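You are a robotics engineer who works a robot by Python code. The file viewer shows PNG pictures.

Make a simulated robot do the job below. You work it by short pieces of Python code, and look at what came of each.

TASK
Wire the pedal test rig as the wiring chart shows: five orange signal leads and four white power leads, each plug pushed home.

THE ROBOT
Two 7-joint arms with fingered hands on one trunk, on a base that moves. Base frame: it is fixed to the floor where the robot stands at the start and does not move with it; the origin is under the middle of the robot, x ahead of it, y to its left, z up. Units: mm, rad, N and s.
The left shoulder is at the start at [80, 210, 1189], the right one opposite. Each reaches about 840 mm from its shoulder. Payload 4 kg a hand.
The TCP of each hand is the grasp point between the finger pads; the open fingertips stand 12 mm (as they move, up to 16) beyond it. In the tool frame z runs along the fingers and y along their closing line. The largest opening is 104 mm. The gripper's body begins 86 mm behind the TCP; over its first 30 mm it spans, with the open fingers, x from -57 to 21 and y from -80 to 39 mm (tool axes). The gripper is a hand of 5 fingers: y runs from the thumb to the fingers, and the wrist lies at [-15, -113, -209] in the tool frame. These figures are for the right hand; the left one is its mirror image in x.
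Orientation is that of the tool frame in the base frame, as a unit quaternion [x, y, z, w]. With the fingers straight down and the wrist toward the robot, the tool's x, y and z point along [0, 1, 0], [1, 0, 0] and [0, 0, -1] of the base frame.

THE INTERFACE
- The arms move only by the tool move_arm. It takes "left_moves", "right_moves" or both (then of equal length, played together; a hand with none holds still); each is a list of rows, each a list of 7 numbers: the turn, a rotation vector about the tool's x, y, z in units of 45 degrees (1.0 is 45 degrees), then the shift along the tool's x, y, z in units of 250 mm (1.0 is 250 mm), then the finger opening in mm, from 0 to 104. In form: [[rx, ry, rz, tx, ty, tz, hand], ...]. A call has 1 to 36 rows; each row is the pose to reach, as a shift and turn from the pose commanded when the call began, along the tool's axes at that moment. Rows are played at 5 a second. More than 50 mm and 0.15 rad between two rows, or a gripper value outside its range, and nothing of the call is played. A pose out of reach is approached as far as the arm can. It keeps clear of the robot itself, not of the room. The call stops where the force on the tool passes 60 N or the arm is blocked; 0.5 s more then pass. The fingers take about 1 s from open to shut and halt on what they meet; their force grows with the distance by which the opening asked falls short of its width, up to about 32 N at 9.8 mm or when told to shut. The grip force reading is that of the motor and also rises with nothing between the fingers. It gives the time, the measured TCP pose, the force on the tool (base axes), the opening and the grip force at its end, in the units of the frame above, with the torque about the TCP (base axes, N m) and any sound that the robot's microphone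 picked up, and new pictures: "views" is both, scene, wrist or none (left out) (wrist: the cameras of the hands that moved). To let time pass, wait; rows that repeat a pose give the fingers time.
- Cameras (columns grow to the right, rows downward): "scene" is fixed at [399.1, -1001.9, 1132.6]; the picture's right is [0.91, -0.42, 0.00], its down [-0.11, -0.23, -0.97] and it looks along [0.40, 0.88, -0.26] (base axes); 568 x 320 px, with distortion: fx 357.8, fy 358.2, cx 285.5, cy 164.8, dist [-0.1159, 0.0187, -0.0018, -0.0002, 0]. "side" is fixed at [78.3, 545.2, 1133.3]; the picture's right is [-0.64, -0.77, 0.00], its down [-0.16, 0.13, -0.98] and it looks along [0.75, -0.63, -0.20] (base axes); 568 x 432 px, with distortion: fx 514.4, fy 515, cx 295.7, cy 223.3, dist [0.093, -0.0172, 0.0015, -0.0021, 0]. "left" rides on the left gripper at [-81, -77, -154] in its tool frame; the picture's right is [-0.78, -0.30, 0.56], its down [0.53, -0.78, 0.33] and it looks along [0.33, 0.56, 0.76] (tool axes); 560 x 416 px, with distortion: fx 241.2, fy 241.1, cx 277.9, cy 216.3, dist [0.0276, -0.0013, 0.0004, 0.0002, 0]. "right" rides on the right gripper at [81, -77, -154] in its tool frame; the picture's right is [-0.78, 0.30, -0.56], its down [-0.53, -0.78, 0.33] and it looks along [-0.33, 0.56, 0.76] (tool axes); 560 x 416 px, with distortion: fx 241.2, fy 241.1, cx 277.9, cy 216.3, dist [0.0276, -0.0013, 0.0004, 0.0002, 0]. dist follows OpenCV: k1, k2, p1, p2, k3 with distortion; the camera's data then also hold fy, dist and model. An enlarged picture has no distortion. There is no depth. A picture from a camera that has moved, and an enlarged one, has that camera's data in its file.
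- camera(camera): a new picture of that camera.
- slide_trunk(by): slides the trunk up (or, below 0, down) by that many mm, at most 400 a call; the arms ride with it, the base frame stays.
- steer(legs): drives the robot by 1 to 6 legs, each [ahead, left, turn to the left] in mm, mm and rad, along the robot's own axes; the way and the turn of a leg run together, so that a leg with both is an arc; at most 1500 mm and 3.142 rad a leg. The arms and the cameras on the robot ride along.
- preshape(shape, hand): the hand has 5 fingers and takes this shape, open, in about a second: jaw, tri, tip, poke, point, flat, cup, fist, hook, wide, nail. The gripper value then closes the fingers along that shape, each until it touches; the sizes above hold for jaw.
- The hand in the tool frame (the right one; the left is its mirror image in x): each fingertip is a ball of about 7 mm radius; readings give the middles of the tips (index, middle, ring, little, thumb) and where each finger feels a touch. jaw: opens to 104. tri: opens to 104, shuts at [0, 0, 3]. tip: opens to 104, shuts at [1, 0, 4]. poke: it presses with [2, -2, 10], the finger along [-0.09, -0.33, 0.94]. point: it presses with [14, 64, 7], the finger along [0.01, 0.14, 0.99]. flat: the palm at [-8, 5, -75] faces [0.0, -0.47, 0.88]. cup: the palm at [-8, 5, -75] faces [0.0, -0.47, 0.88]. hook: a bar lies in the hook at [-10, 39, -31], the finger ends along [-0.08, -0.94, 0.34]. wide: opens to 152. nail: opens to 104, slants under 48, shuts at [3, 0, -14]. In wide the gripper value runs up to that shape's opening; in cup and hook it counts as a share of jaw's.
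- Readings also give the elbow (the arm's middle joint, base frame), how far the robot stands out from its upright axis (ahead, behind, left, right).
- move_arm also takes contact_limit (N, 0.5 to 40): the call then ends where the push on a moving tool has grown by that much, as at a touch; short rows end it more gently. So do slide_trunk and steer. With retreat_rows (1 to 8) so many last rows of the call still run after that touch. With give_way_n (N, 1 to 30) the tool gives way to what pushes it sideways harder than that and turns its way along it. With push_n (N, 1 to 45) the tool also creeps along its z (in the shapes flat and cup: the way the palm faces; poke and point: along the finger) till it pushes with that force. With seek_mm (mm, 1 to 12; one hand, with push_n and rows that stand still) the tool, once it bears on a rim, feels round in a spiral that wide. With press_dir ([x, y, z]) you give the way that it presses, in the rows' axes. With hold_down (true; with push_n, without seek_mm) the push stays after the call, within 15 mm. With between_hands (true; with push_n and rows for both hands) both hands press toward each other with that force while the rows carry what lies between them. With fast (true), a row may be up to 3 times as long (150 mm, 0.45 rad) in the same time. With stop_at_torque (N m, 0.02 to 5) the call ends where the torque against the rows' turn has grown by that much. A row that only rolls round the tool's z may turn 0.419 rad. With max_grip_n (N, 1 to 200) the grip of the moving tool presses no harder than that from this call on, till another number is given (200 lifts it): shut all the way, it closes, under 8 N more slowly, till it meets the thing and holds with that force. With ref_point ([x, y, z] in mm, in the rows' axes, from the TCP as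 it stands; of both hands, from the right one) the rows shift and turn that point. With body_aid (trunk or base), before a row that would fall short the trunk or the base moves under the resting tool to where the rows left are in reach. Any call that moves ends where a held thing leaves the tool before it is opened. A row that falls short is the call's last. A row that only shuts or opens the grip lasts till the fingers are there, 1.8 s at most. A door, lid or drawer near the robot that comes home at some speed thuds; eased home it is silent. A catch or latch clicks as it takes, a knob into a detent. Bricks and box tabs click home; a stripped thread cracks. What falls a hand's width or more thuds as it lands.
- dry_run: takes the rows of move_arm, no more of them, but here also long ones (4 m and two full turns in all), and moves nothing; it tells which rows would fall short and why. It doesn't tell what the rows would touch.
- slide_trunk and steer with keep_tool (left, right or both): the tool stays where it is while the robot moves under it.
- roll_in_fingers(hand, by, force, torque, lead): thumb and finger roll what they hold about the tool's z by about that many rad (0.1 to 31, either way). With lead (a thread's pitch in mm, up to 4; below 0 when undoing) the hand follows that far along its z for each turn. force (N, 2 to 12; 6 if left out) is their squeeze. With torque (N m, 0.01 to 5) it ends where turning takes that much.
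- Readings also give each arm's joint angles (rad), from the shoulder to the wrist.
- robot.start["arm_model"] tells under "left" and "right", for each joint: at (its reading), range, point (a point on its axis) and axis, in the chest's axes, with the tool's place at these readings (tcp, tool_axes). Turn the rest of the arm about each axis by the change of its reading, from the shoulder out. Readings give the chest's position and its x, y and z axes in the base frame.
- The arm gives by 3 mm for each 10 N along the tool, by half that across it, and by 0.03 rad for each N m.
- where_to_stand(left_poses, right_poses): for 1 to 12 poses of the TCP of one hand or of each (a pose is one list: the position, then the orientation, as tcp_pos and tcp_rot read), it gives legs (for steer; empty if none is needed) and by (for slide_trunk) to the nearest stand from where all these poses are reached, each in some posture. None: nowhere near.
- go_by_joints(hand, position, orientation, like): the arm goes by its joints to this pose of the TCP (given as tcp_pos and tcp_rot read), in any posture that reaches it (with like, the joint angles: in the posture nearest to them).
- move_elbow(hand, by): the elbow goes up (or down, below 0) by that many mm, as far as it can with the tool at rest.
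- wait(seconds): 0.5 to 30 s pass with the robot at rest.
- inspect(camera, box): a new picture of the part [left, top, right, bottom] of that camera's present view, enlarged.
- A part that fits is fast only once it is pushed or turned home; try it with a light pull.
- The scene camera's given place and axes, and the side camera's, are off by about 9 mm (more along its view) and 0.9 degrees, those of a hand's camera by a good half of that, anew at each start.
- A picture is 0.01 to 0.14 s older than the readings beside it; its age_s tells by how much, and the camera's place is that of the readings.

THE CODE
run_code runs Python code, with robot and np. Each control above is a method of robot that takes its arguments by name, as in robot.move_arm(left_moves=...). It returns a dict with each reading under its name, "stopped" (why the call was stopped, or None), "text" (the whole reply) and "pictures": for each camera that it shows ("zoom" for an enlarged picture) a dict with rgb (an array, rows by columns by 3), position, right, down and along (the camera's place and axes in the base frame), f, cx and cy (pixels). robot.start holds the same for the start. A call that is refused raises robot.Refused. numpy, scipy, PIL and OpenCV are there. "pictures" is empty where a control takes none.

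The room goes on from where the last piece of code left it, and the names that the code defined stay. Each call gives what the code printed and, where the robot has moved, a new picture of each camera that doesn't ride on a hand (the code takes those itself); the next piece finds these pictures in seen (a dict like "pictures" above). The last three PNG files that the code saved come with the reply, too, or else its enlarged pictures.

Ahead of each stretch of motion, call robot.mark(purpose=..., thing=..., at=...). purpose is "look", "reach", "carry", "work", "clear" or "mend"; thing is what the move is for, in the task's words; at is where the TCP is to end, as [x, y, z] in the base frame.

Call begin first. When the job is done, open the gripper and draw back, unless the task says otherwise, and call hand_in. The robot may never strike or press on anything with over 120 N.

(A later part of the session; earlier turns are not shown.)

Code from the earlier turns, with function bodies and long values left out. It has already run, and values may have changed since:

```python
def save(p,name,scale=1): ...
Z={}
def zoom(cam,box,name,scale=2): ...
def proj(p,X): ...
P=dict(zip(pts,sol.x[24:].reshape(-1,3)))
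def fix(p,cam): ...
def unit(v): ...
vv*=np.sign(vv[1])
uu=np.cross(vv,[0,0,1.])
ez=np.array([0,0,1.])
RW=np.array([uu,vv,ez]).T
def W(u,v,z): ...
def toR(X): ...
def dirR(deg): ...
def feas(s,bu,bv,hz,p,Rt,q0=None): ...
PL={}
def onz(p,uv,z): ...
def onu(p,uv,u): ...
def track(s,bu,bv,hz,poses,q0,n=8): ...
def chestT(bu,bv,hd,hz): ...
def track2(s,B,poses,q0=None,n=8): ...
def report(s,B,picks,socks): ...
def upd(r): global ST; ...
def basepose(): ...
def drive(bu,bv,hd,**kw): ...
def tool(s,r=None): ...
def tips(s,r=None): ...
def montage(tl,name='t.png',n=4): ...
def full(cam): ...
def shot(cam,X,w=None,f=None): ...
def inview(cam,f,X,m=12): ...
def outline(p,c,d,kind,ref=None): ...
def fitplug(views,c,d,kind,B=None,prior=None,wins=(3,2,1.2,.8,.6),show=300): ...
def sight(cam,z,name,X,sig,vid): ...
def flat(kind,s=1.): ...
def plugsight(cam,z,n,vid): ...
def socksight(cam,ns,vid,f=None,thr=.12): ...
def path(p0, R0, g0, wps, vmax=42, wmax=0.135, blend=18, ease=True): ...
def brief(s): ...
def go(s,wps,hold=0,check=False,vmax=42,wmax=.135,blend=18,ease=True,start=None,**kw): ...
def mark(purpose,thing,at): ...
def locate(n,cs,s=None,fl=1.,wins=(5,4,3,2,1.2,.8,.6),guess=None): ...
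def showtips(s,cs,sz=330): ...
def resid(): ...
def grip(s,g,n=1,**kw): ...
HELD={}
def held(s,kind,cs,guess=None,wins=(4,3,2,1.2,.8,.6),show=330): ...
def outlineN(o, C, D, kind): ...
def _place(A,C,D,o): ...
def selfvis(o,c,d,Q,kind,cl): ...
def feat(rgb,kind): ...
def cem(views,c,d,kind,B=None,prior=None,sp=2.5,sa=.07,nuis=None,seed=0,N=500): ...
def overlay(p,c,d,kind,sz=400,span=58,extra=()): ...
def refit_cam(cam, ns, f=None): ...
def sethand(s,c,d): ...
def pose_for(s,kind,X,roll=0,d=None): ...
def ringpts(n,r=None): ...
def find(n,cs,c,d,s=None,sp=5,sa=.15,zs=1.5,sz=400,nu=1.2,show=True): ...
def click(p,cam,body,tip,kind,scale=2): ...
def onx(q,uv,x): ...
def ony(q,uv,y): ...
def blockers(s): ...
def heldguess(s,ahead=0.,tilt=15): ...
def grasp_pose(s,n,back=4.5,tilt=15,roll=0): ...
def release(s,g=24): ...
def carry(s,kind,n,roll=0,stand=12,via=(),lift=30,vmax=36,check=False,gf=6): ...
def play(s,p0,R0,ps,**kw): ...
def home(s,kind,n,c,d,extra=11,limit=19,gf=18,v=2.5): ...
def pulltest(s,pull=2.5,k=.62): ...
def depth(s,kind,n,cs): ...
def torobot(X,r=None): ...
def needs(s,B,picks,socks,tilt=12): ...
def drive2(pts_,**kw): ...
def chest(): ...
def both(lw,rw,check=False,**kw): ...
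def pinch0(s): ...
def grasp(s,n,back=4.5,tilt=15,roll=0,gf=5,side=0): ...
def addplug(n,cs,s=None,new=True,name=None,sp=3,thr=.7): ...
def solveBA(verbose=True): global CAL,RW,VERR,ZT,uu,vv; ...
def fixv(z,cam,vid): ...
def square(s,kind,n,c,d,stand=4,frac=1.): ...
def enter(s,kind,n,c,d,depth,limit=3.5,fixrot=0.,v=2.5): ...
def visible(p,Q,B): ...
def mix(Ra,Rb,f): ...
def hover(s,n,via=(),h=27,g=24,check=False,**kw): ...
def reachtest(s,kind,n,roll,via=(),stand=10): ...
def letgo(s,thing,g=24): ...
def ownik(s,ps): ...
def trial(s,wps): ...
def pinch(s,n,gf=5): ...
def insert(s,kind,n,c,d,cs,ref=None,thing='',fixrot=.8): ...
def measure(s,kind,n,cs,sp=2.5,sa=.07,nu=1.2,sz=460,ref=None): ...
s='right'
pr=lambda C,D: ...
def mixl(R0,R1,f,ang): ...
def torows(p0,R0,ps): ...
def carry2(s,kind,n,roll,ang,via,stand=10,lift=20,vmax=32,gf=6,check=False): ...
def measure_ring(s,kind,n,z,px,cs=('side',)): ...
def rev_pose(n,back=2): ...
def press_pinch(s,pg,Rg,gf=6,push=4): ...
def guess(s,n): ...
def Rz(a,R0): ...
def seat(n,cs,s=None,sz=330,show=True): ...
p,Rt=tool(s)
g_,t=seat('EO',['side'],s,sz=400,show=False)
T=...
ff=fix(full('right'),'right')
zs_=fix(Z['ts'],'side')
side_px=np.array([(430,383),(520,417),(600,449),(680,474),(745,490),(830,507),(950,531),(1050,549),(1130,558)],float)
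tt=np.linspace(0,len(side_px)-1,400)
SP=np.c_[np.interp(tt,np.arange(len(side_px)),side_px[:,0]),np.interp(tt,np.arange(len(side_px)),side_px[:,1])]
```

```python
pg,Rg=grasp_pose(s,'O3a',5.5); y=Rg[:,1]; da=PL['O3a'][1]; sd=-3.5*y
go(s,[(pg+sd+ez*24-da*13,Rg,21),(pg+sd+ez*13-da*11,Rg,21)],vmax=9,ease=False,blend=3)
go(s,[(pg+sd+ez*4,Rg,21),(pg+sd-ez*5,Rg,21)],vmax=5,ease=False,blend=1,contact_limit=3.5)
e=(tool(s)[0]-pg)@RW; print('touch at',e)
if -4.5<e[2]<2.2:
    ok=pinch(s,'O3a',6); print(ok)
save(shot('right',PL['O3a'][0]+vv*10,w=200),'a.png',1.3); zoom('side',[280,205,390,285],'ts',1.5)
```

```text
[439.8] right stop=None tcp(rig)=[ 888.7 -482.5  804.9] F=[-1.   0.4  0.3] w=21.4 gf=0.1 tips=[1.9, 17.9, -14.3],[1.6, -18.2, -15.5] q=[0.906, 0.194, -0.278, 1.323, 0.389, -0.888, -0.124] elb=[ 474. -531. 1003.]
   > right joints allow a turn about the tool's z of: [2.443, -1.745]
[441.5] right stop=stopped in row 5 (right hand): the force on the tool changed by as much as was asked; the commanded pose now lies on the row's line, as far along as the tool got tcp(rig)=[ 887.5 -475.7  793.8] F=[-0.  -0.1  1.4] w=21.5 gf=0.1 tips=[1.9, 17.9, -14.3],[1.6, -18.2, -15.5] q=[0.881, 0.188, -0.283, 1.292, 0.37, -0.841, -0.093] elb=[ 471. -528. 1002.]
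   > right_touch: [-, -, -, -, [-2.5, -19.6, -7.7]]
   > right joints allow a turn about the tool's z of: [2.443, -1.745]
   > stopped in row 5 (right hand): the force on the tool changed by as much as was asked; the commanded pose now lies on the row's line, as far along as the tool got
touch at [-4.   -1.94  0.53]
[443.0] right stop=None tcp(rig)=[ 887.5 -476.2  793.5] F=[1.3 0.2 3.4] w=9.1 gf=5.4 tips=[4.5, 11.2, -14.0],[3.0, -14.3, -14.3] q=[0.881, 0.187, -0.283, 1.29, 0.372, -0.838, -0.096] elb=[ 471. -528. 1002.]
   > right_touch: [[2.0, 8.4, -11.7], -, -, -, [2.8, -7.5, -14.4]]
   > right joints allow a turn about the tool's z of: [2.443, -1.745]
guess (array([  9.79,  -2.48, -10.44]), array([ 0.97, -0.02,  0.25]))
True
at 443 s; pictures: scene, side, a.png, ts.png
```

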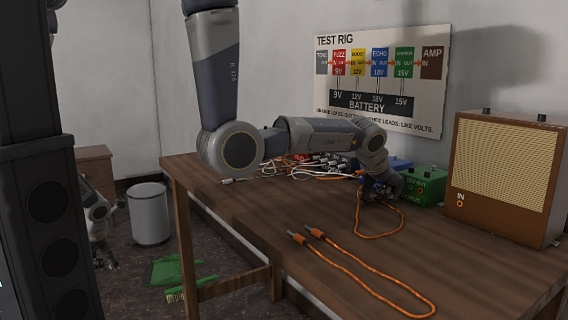

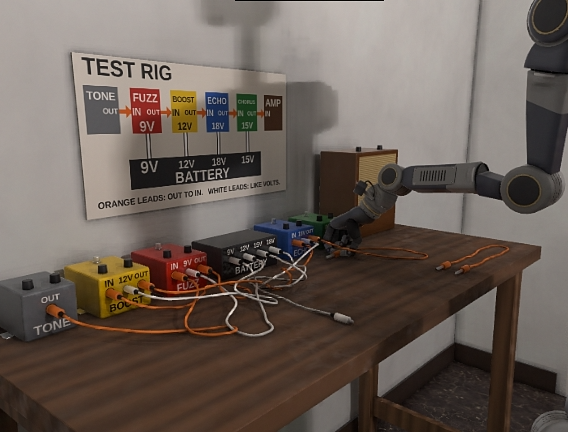

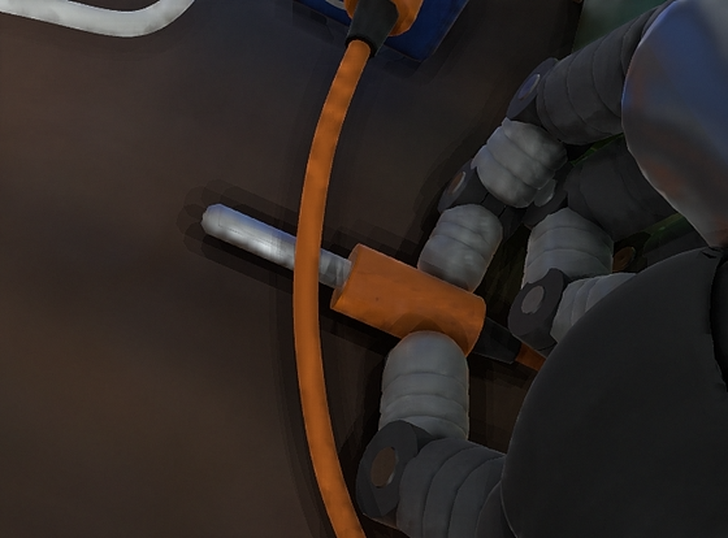

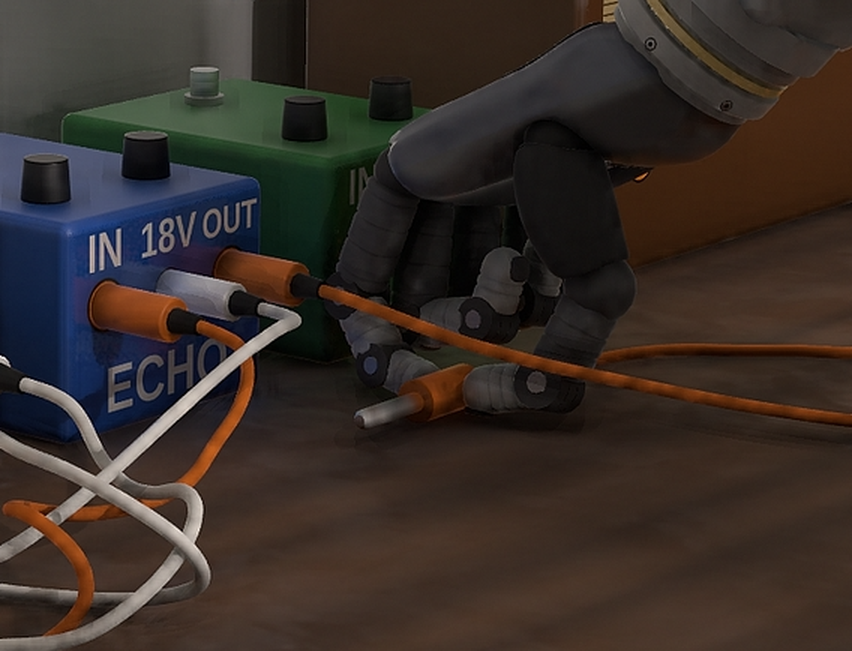

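```python
via=[(W(878,-502,812),.06),(W(866,-512,838),.5)]
carry2(s,'O','CI',-15,-90,via,lift=13,check=True)
mark('carry','orange lead to CHORUS IN',P['CI']-uu*55)
carry2(s,'O','CI',-15,-90,via,lift=13,vmax=18)
c,d=measure(s,'O','CI',['right','side'],sa=.12,ref='EO')
save(full('right'),'r.png',2)
```

```text
15 every row is in reach

own ik [ 0.46  0.57 -0.09  0.98 -0.38 -1.43  1.92] 0.0 0.58 elbow [ 579. -500. 1039.] wrist [ 875. -448. 1050.]
[447.1] right stop=None tcp(rig)=[ 886.6 -504.3  827. ] F=[-0.8 -0.5 -0.4] w=9.0 gf=5.7 tips=[4.5, 11.2, -14.0],[3.0, -14.3, -14.3] q=[0.55, 0.375, -0.232, 1.26, -0.349, -1.527, 1.932] elb=[ 528. -514. 1014.]
   > right_touch: [[4.2, 6.3, -12.8], -, -, -, [2.9, -8.6, -13.0]]
   > right joints allow a turn about the tool's z of: [1.571, -4.538]
ref EO [-0.97 -0.87  0.2 ] [1.08]
in hand [ 10.15  -0.01 -12.38] tilt -14.1 skew -0.6
tip-socket (u,v,z) [-11.24  -0.18  -0.54] yaw -0.7 pitch 0.2 {0: array([0.09, 0.25])} [0.88 0.95]
at 447 s; pictures: scene, side, t.png, r.png
```

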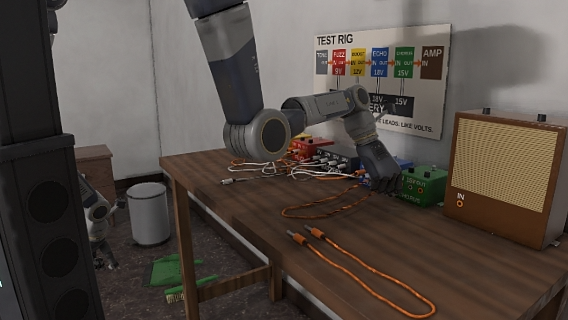

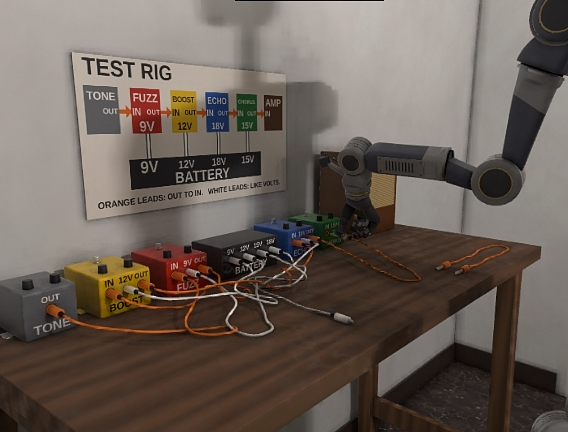

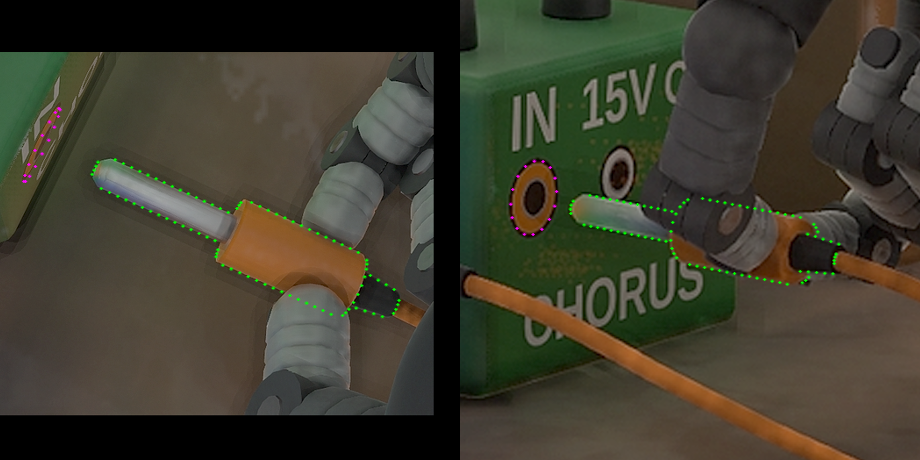

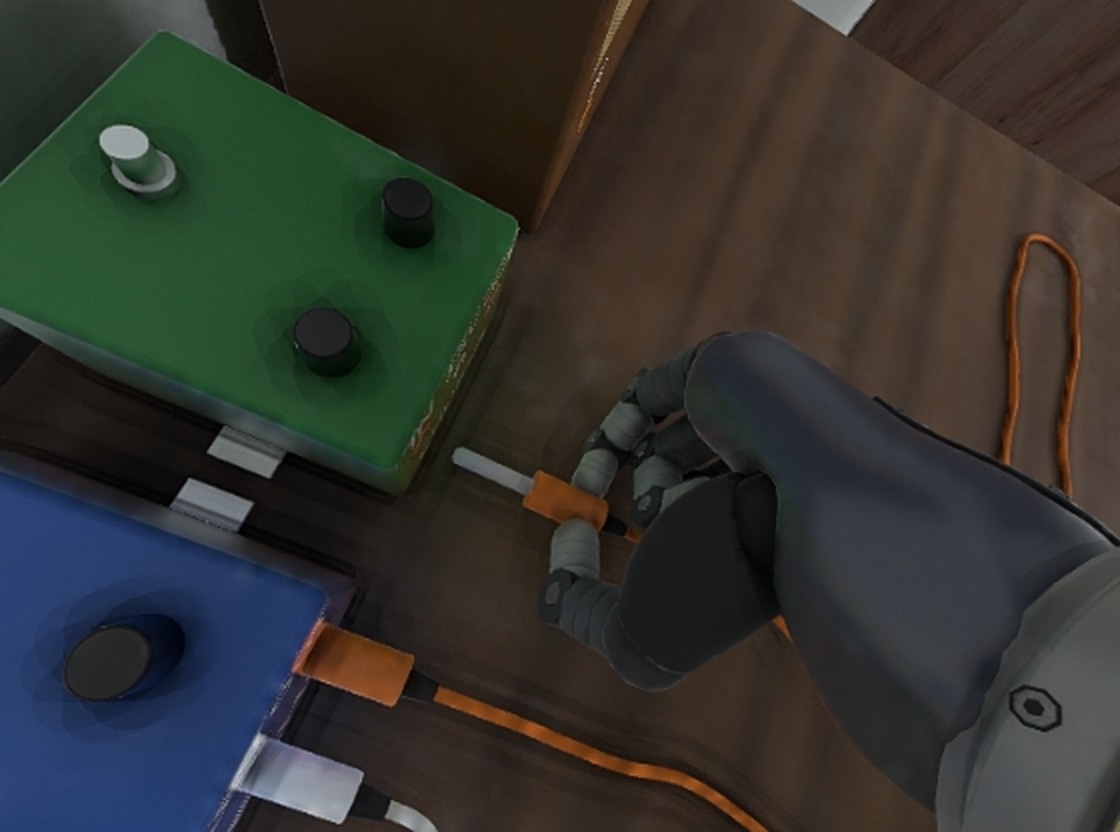

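```python
home.__defaults__=(13,19,18,2.5)
sn,c,d=insert(s,'O','CI',c,d,['right','side'],ref='EO',thing='orange plug into CHORUS IN',fixrot=.8)
print(sn)
if sn:
    pulltest(s,pull=3,k=.72)
g_,t=seat('CI',['right','side'],s,sz=460)
```

```text
[449.8] right stop=stopped in row 10 (right hand): the force on the tool changed by as much as was asked; the commanded pose now lies on the row's line, as far along as the tool got tcp(rig)=[ 911.3 -508.4  828.1] F=[-1.4  0.3  0.3] w=9.0 gf=5.4 tips=[4.5, 11.2, -14.0],[3.0, -14.3, -14.3] q=[0.569, 0.457, -0.264, 1.154, -0.318, -1.497, 1.934] elb=[ 553. -516. 1020.]
   > right_touch: [[3.4, 5.8, -12.8], -, -, -, [2.1, -8.0, -14.5]]
   > right joints allow a turn about the tool's z of: [1.571, -4.363]
   > stopped in row 10 (right hand): the force on the tool changed by as much as was asked; the commanded pose now lies on the row's line, as far along as the tool got
advanced [24.65 -4.18  1.1 ]
ref EO [-2.61 -0.74  0.26] [1.24]
in hand [  8.69  -2.46 -10.78] tilt -13.6 skew -1.7
tip-socket (u,v,z) [12.47 -0.25 -0.09] yaw 0.7 pitch 0.9 {0: array([ 0.25, -0.1 ])} [1.   0.81]
lateral [0.   0.88 0.89] remaining 17.5
[452.1] right stop=None tcp(rig)=[ 936.  -507.3  828.5] F=[-14.   -0.3   3.5] w=8.0 gf=15.2 tips=[4.9, 9.4, -14.1],[1.8, -11.6, -16.4] q=[0.55, 0.553, -0.253, 1.016, -0.302, -1.463, 1.948] elb=[ 579. -515. 1034.]
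   > right_touch: [[3.6, 6.2, -13.7], -, -, -, [2.2, -8.0, -15.5]]
   > right joints allow a turn about the tool's z of: [1.222, -3.491]
   > heard: snap
advanced [24.7   1.18  0.4 ]
True
[453.2] right stop=None tcp(rig)=[ 931.9 -505.8  829.9] F=[ 4.3 -2.5  0.9] w=7.2 gf=15.2 tips=[4.9, 9.4, -14.1],[3.9, -12.3, -16.0] q=[0.553, 0.524, -0.253, 1.065, -0.309, -1.471, 1.941] elb=[ 572. -517. 1031.]
   > right_touch: [[5.5, 5.7, -13.2], -, -, -, [4.8, -7.8, -14.1]]
   > right joints allow a turn about the tool's z of: [1.396, -3.84]
CI gap -0.79 [ 0.04 -0.14] [0.93 0.88]
at 453 s; pictures: scene, side, t0.png, t.png
```

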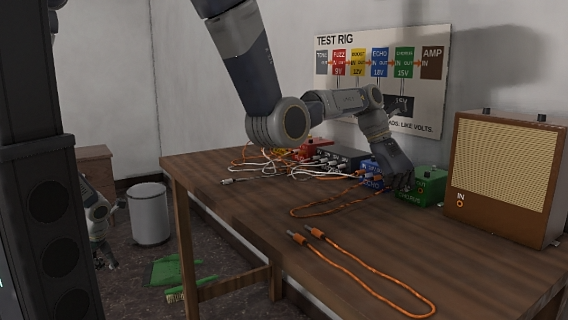

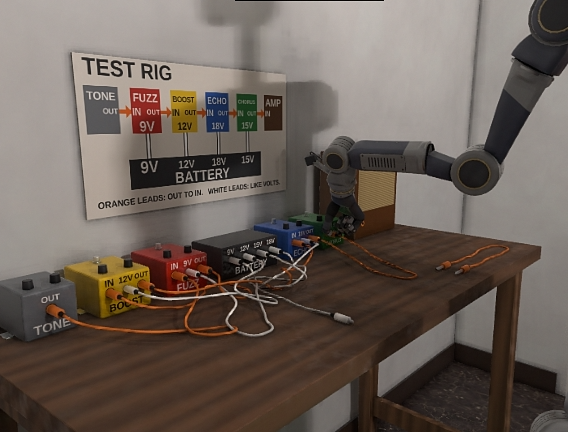

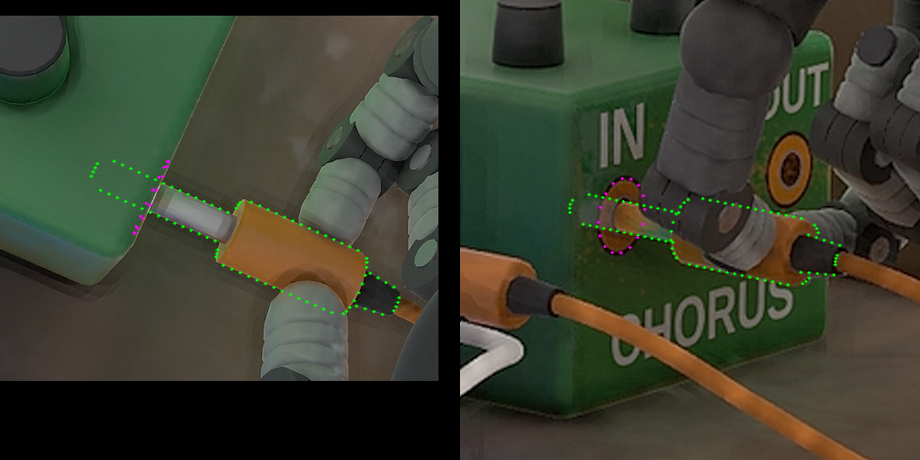

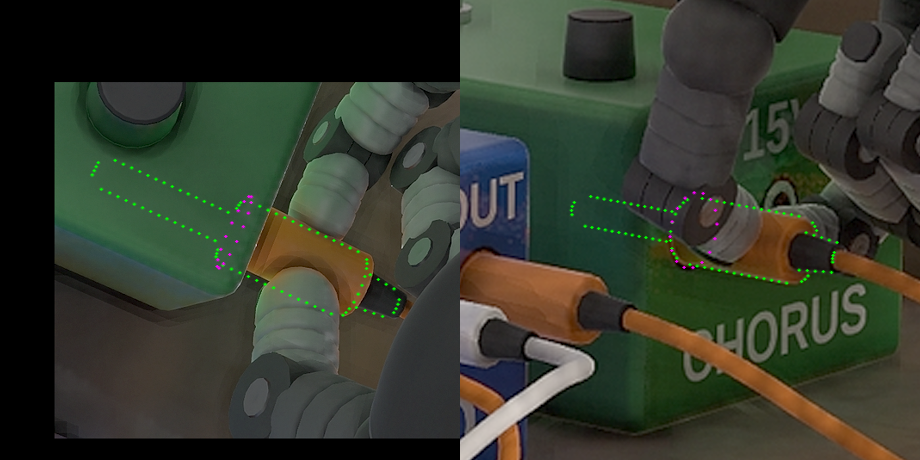

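```python
zoom('side',[225,245,320,315],'ts',2)
zoom('scene',[250,150,345,200],'tg',2)
zoom('side',[200,215,480,345],'t2',2)
```

```text
at 453 s; pictures: ts.png, tg.png, t2.png
```

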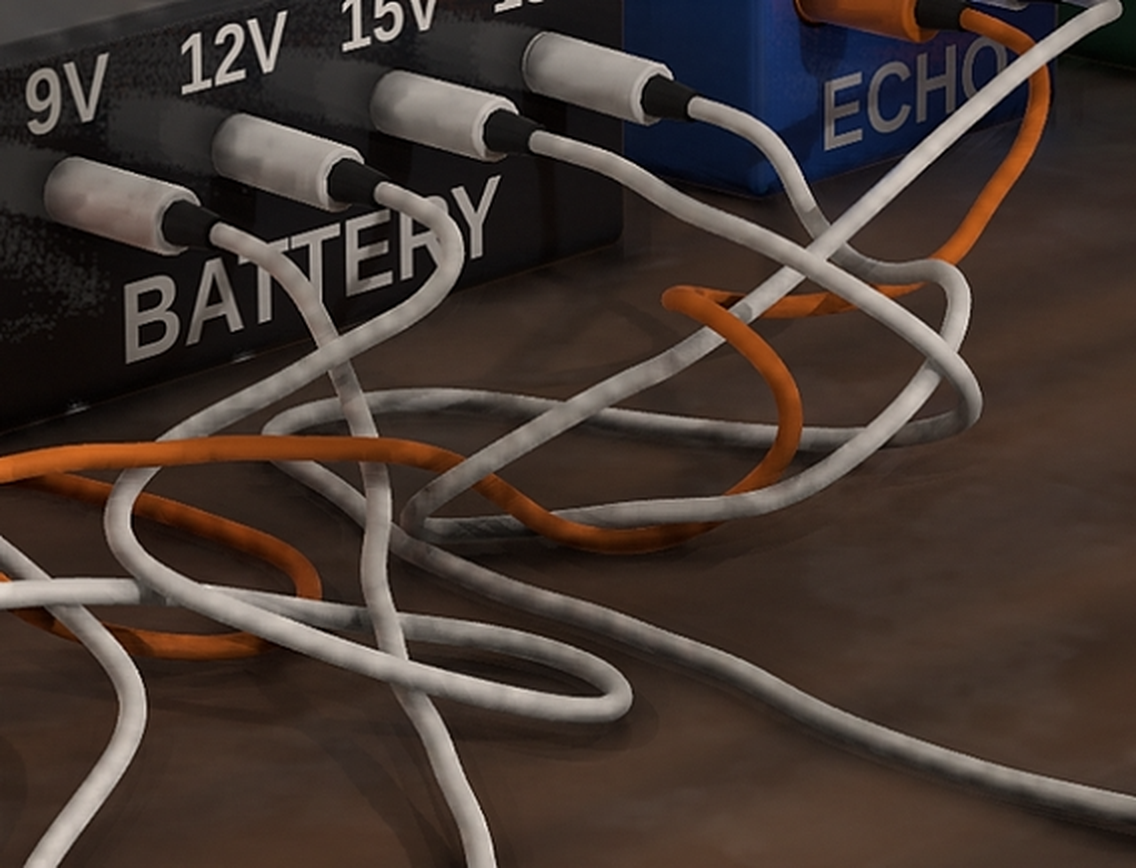

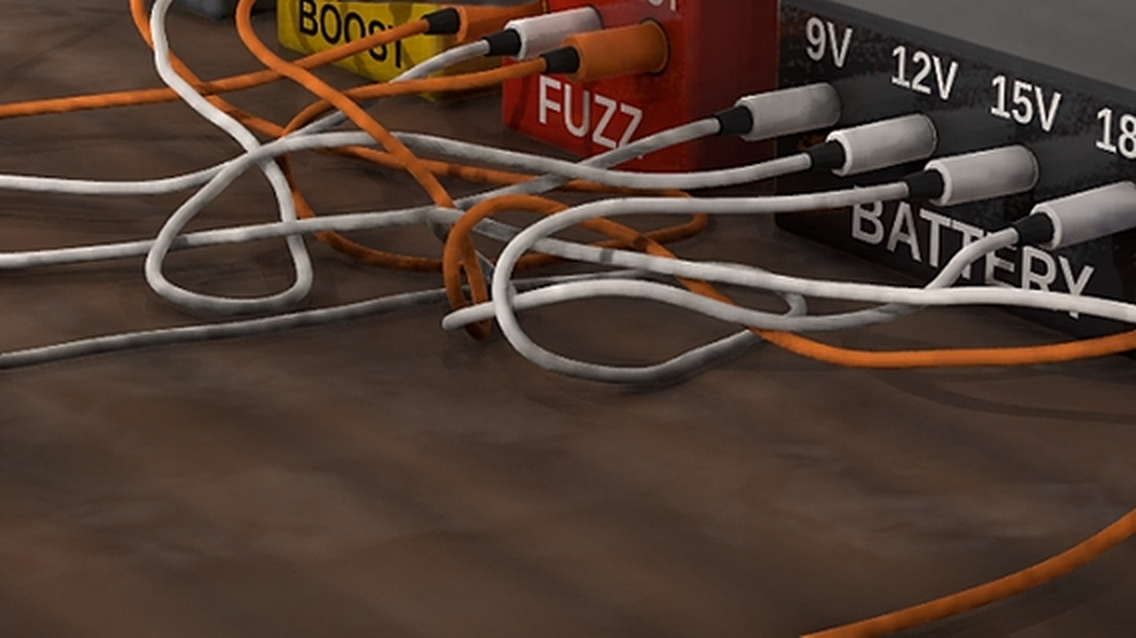

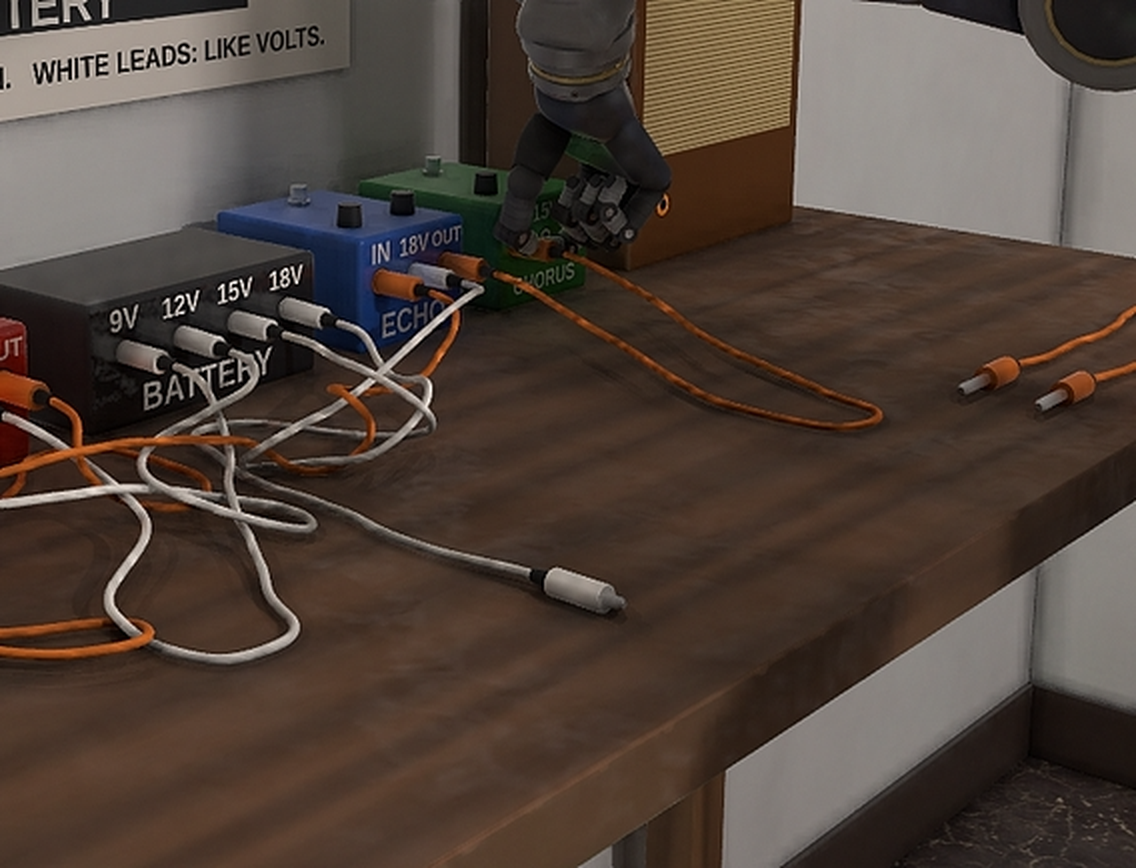

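```python
find('W3a',['side','scene'],*PL['W3a'],s,sp=3,sa=.08,show=False)
pg,Rg=grasp_pose(s,'W3a',4.5)
A=letgo(s,'orange plug in CHORUS IN',g=21)
mark('reach','white lead, free plug (for CHORUS 15V)',pg)
wps=[A,(W(835,-440,893),mixl(A[1],Rg,.28,176),21),(W(700,-250,872),mixl(A[1],Rg,.75,176),21),(pg+ez*27,Rg,21)]
trial(s,wps)
go(s,wps,blend=10,hold=1)
T=find('W3a',['right'],*PL['W3a'],s,zs=.5,sp=2,sa=.05,show=False,sz=400)+seat('CI',['side','scene'],s,show=False,sz=400)[1]; montage(T,n=3)
save(full('right'),'r.png',2)
```

```text
W3a [ 637.28 -144.68  805.95] yaw 177.5 pitch 0.4 moved [-0.44  2.36 -0.04] {} [1.23 1.05]
[455.4] right stop=None tcp(rig)=[ 931.3 -506.1  830.2] F=[ 0.3 -0.5  0.6] w=21.4 gf=0.1 tips=[2.2, 18.7, -13.7],[3.4, -18.6, -15.0] q=[0.553, 0.529, -0.251, 1.058, -0.307, -1.473, 1.939] elb=[ 573. -519. 1032.]
   > right joints allow a turn about the tool's z of: [1.396, -3.665]
25 every row is in reach

own ik [ 0.25  0.34 -0.62  1.24  0.81 -1.16 -0.69] 0.0 0.85 elbow [ 520. -497. 1013.] wrist [ 705. -260. 1018.]
[461.2] right stop=None tcp(rig)=[ 639.9 -142.7  820.2] F=[ 0.3 -0.2 -0.2] w=21.4 gf=0.0 tips=[2.2, 18.7, -13.7],[3.4, -18.6, -15.0] q=[0.293, 0.335, -0.698, 1.264, 0.81, -1.141, -0.658] elb=[ 523. -504. 1014.]
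   > right joints allow a turn about the tool's z of: [2.967, -1.396]
W3a [ 637.12 -143.15  805.95] yaw 178.2 pitch 0.1 moved [-0.16  1.54 -0.01] {} [1.23]
CI gap 0.85 [0.02 0.06] [0.07 1.3 ]
at 461 s; pictures: scene, side, t.png, r.png
```

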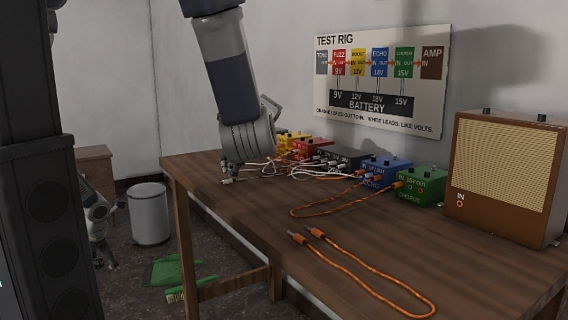

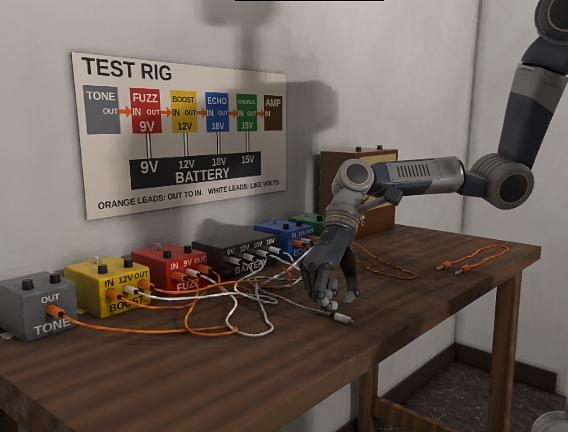

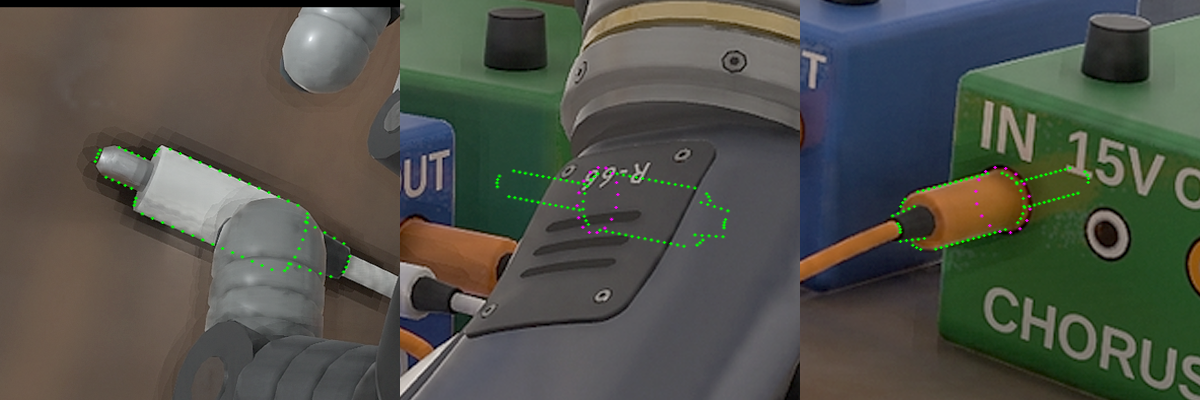

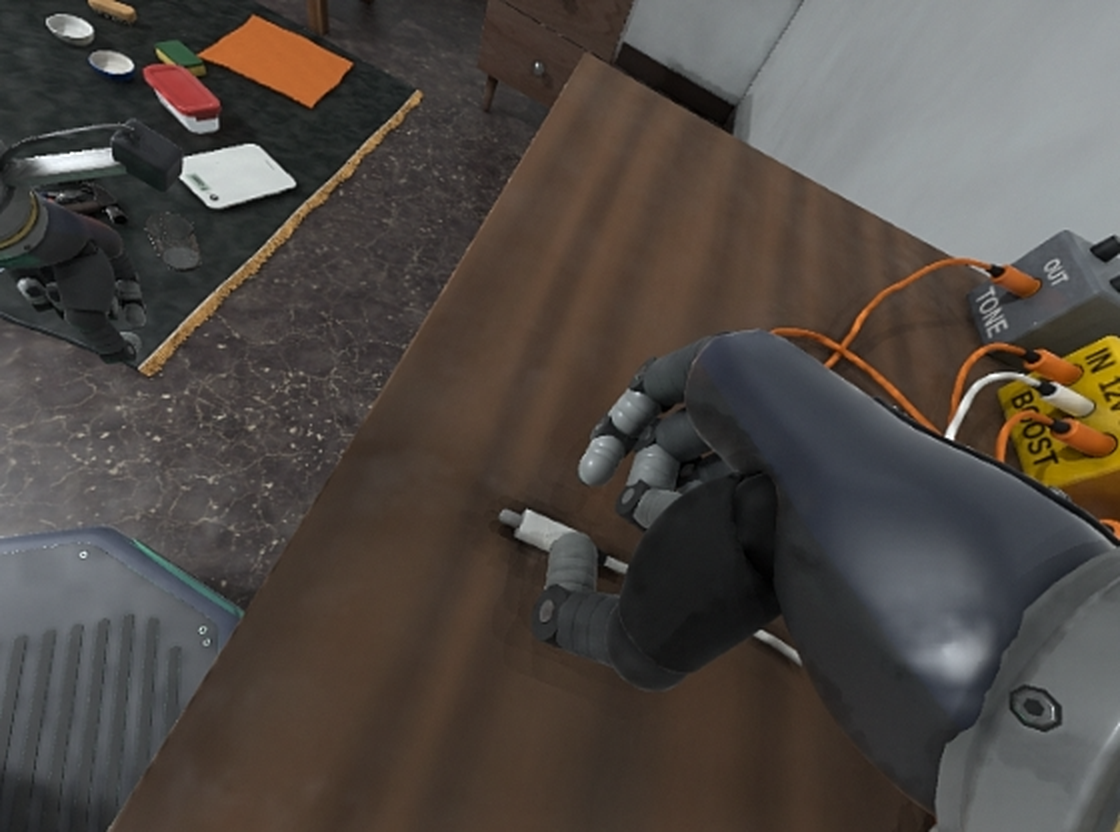

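```python
ok=grasp(s,'W3a',back=4.5,gf=6,side=0); print(ok)
p,Rt=tool(s); R3_=Rt
wps=[(p+ez*11,Rt,0),(W(605,-250,805),Rz(8,Rt),0),(W(615,-385,805),Rz(5,Rt),0)]
trial(s,wps)
save(shot('right',PL['W3a'][0],w=160),'a.png',1.3)
```

```text
[463.4] right stop=stopped in row 7 (right hand): the force on the tool changed by as much as was asked; the commanded pose now lies on the row's line, as far along as the tool got tcp(rig)=[ 640.1 -142.3  794.9] F=[ 0.6 -0.8  1. ] w=20.8 gf=0.0 tips=[3.2, 17.8, -13.8],[3.4, -18.6, -15.0] q=[0.271, 0.349, -0.691, 1.159, 0.85, -1.082, -0.735] elb=[ 528. -499. 1014.]
   > right_touch: [-, -, -, -, [-2.6, -19.8, -7.5]]
   > right joints allow a turn about the tool's z of: [2.793, -1.222]
   > stopped in row 7 (right hand): the force on the tool changed by as much as was asked; the commanded pose now lies on the row's line, as far along as the tool got
touch at [-0.96 -0.04  1.63]
[465.3] right stop=None tcp(rig)=[ 641.  -142.6  792.1] F=[-0.2 -0.2  3.8] w=7.2 gf=6.1 tips=[4.4, 8.9, -14.1],[3.0, -13.2, -16.4] q=[0.269, 0.349, -0.691, 1.154, 0.853, -1.079, -0.74] elb=[ 528. -499. 1014.]
   > right_touch: [[2.6, 6.3, -12.8], -, -, -, [1.5, -7.4, -13.2]]
   > right joints allow a turn about the tool's z of: [2.793, -1.222]
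guess (array([  6.47,  -2.4 , -11.29]), array([ 0.97, -0.02,  0.26]))
True
8 every row is in reach

own ik [ 0.83 -0.09 -0.31  1.58  0.62 -1.74 -1.47] 0.0 0.27 elbow [ 390. -505. 1004.] wrist [ 690. -494. 1003.]
at 465 s; pictures: scene, side, a.png
```

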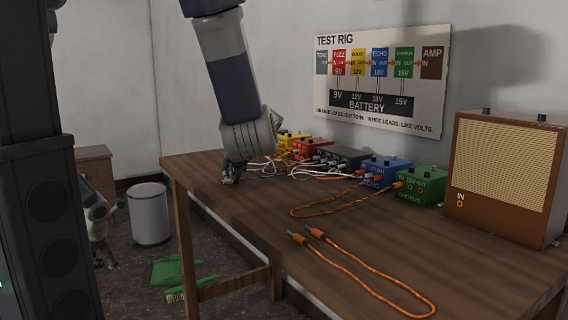

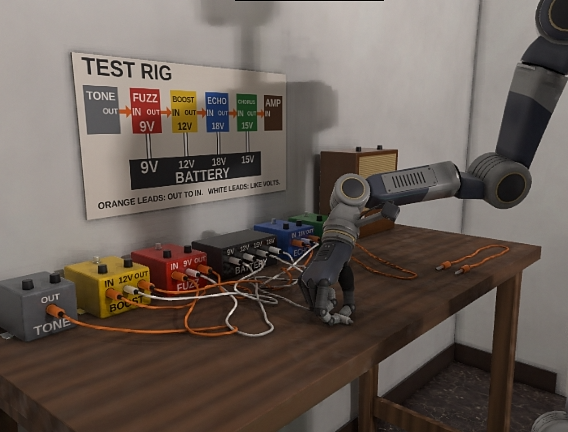

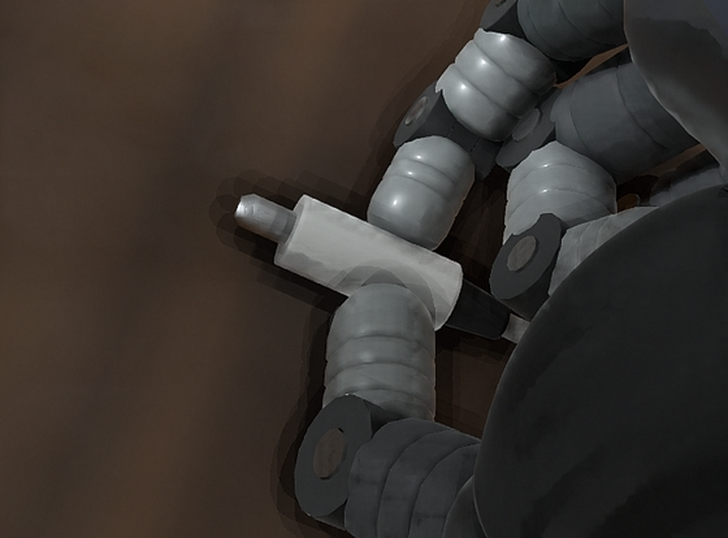

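```python
wps=[(p+ez*11,Rt,0),(W(610,-260,805),Rz(8,Rt),0),(W(622,-420,805),Rz(0,Rt),0)]
trial(s,wps)
mark('carry','white lead to CHORUS 15V',P['CP']-uu*35)
ps=path(p,Rt,0,[(p+ez*9,Rt,0)],vmax=5,ease=False)+path(p+ez*9,Rt,0,wps[1:],26,.125,14)
play(s,p,Rt,ps)
c,d=measure(s,'W','CP',['right'],sa=.1)
zoom('side',[200,215,480,345],'t2',2)
save(full('right'),'r.png',2)
```

```text
8 every row is in reach

own ik [ 0.89 -0.09 -0.21  1.59  0.62 -1.78 -1.52] 0.0 0.23 elbow [ 389. -501. 1004.] wrist [ 687. -535. 1003.]
[468.7] right stop=None tcp(rig)=[ 621.8 -420.1  803.9] F=[-0.5 -0.4 -1.2] w=6.9 gf=5.4 tips=[4.4, 8.9, -14.1],[3.9, -12.5, -15.1] q=[0.867, -0.105, -0.192, 1.599, 0.616, -1.775, -1.525] elb=[ 386. -500. 1004.]
   > right_touch: [[3.5, 4.4, -13.4], -, -, -, [2.5, -6.7, -14.3]]
   > right joints allow a turn about the tool's z of: [0.873, -2.618]
in hand [  6.55   0.88 -11.15] tilt -16.0 skew 0.7
tip-socket (u,v,z) [-353.62  120.34  -25.61] yaw 177.5 pitch -0.7 {0: array([ 0.24, -0.62])} [1.23]
at 469 s; pictures: scene, side, t.png, t2.png, r.png
```

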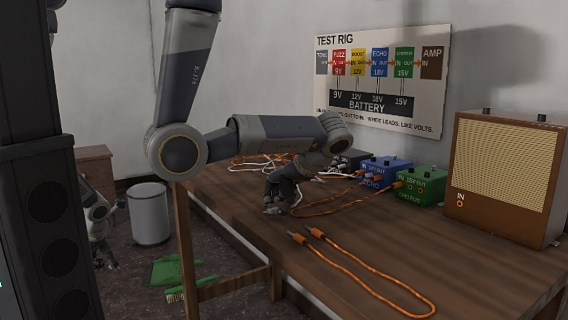

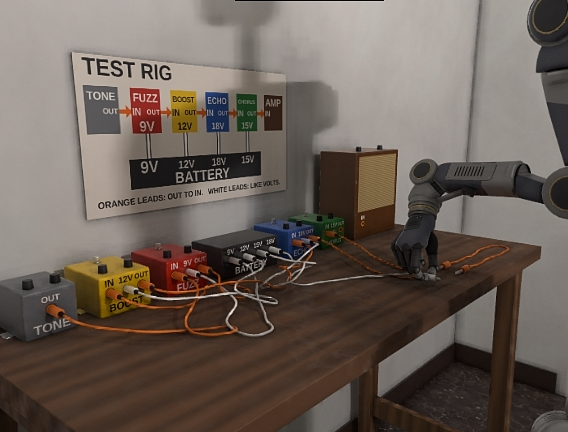

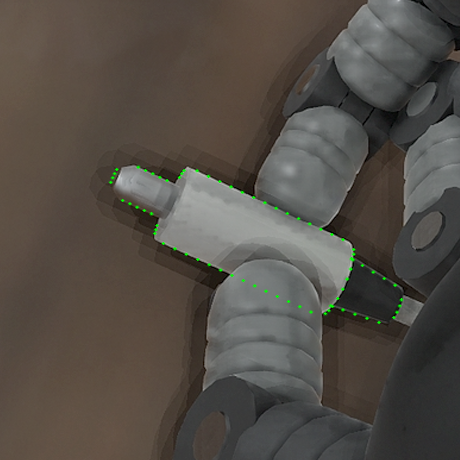

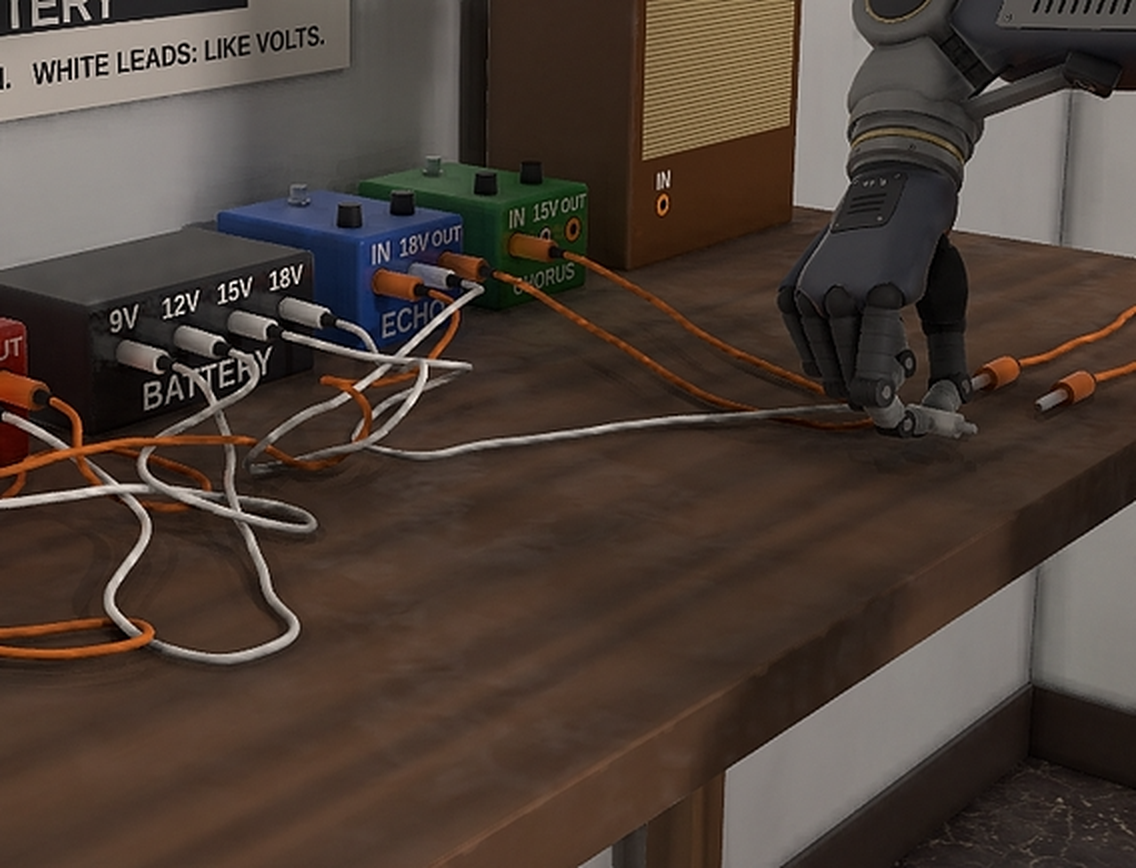

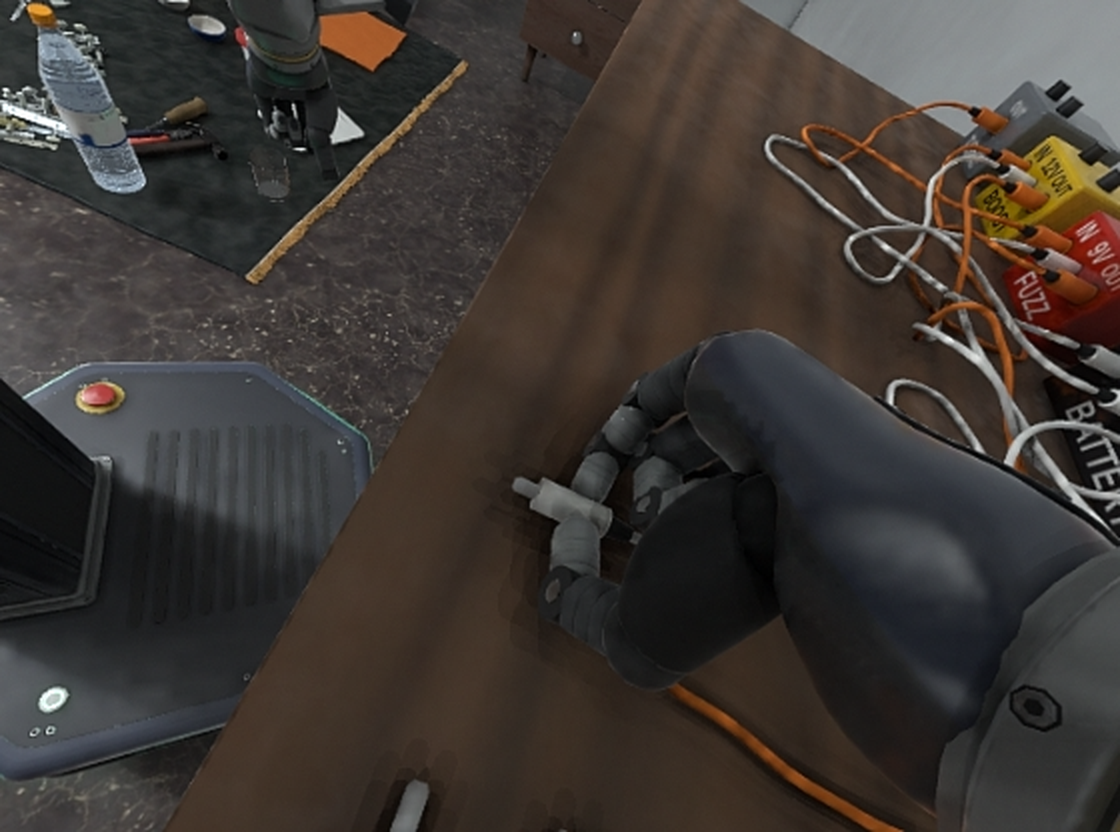

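```python
p,Rt=tool(s); HELD[s]=(np.array([6.5,-2.2,-11.2]),unit([.963,-.02,.27]))
pp0,Rp0=pose_for(s,'W',P['CP']-uu*10,-6)
wps=[(W(660,-405,818),mixl(Rt,Rp0,.25,-178),0),(W(715,-425,826),mixl(Rt,Rp0,.65,-178),0),(W(775,-480,834),mixl(Rt,Rp0,.98,-178),0)]
trial(s,wps)
go(s,wps,vmax=22,wmax=.11,blend=12)
c,d=measure(s,'W','CP',['right','side'],sa=.12)
zoom('side',[240,205,440,320],'t2',2)
save(full('right'),'r.png',2)
```

```text
24 every row is in reach

own ik [ 1.15  0.09 -1.1   1.59 -0.52 -1.66  2.1 ] 0.0 0.34 elbow [ 440. -538. 1002.] wrist [ 699. -390. 1042.]
[476.2] right stop=None tcp(rig)=[ 776.2 -480.8  833.9] F=[0.2 1.1 0.1] w=6.6 gf=6.0 tips=[4.4, 8.9, -14.1],[3.3, -12.7, -13.5] q=[0.661, 0.04, -0.56, 1.609, -0.581, -1.642, 2.051] elb=[ 436. -521. 1001.]
   > right_touch: [[2.7, 4.1, -12.8], -, -, -, [3.0, -7.6, -13.1]]
   > right joints allow a turn about the tool's z of: [1.047, -4.538]
in hand [ 6.71 -2.61 -9.79] tilt -15.7 skew -0.6
tip-socket (u,v,z) [-145.29   60.48    3.81] yaw 2.9 pitch 0.3 {0: array([1.72, 0.62])} [1.07 0.89]
at 476 s; pictures: scene, side, t.png, t2.png, r.png
```

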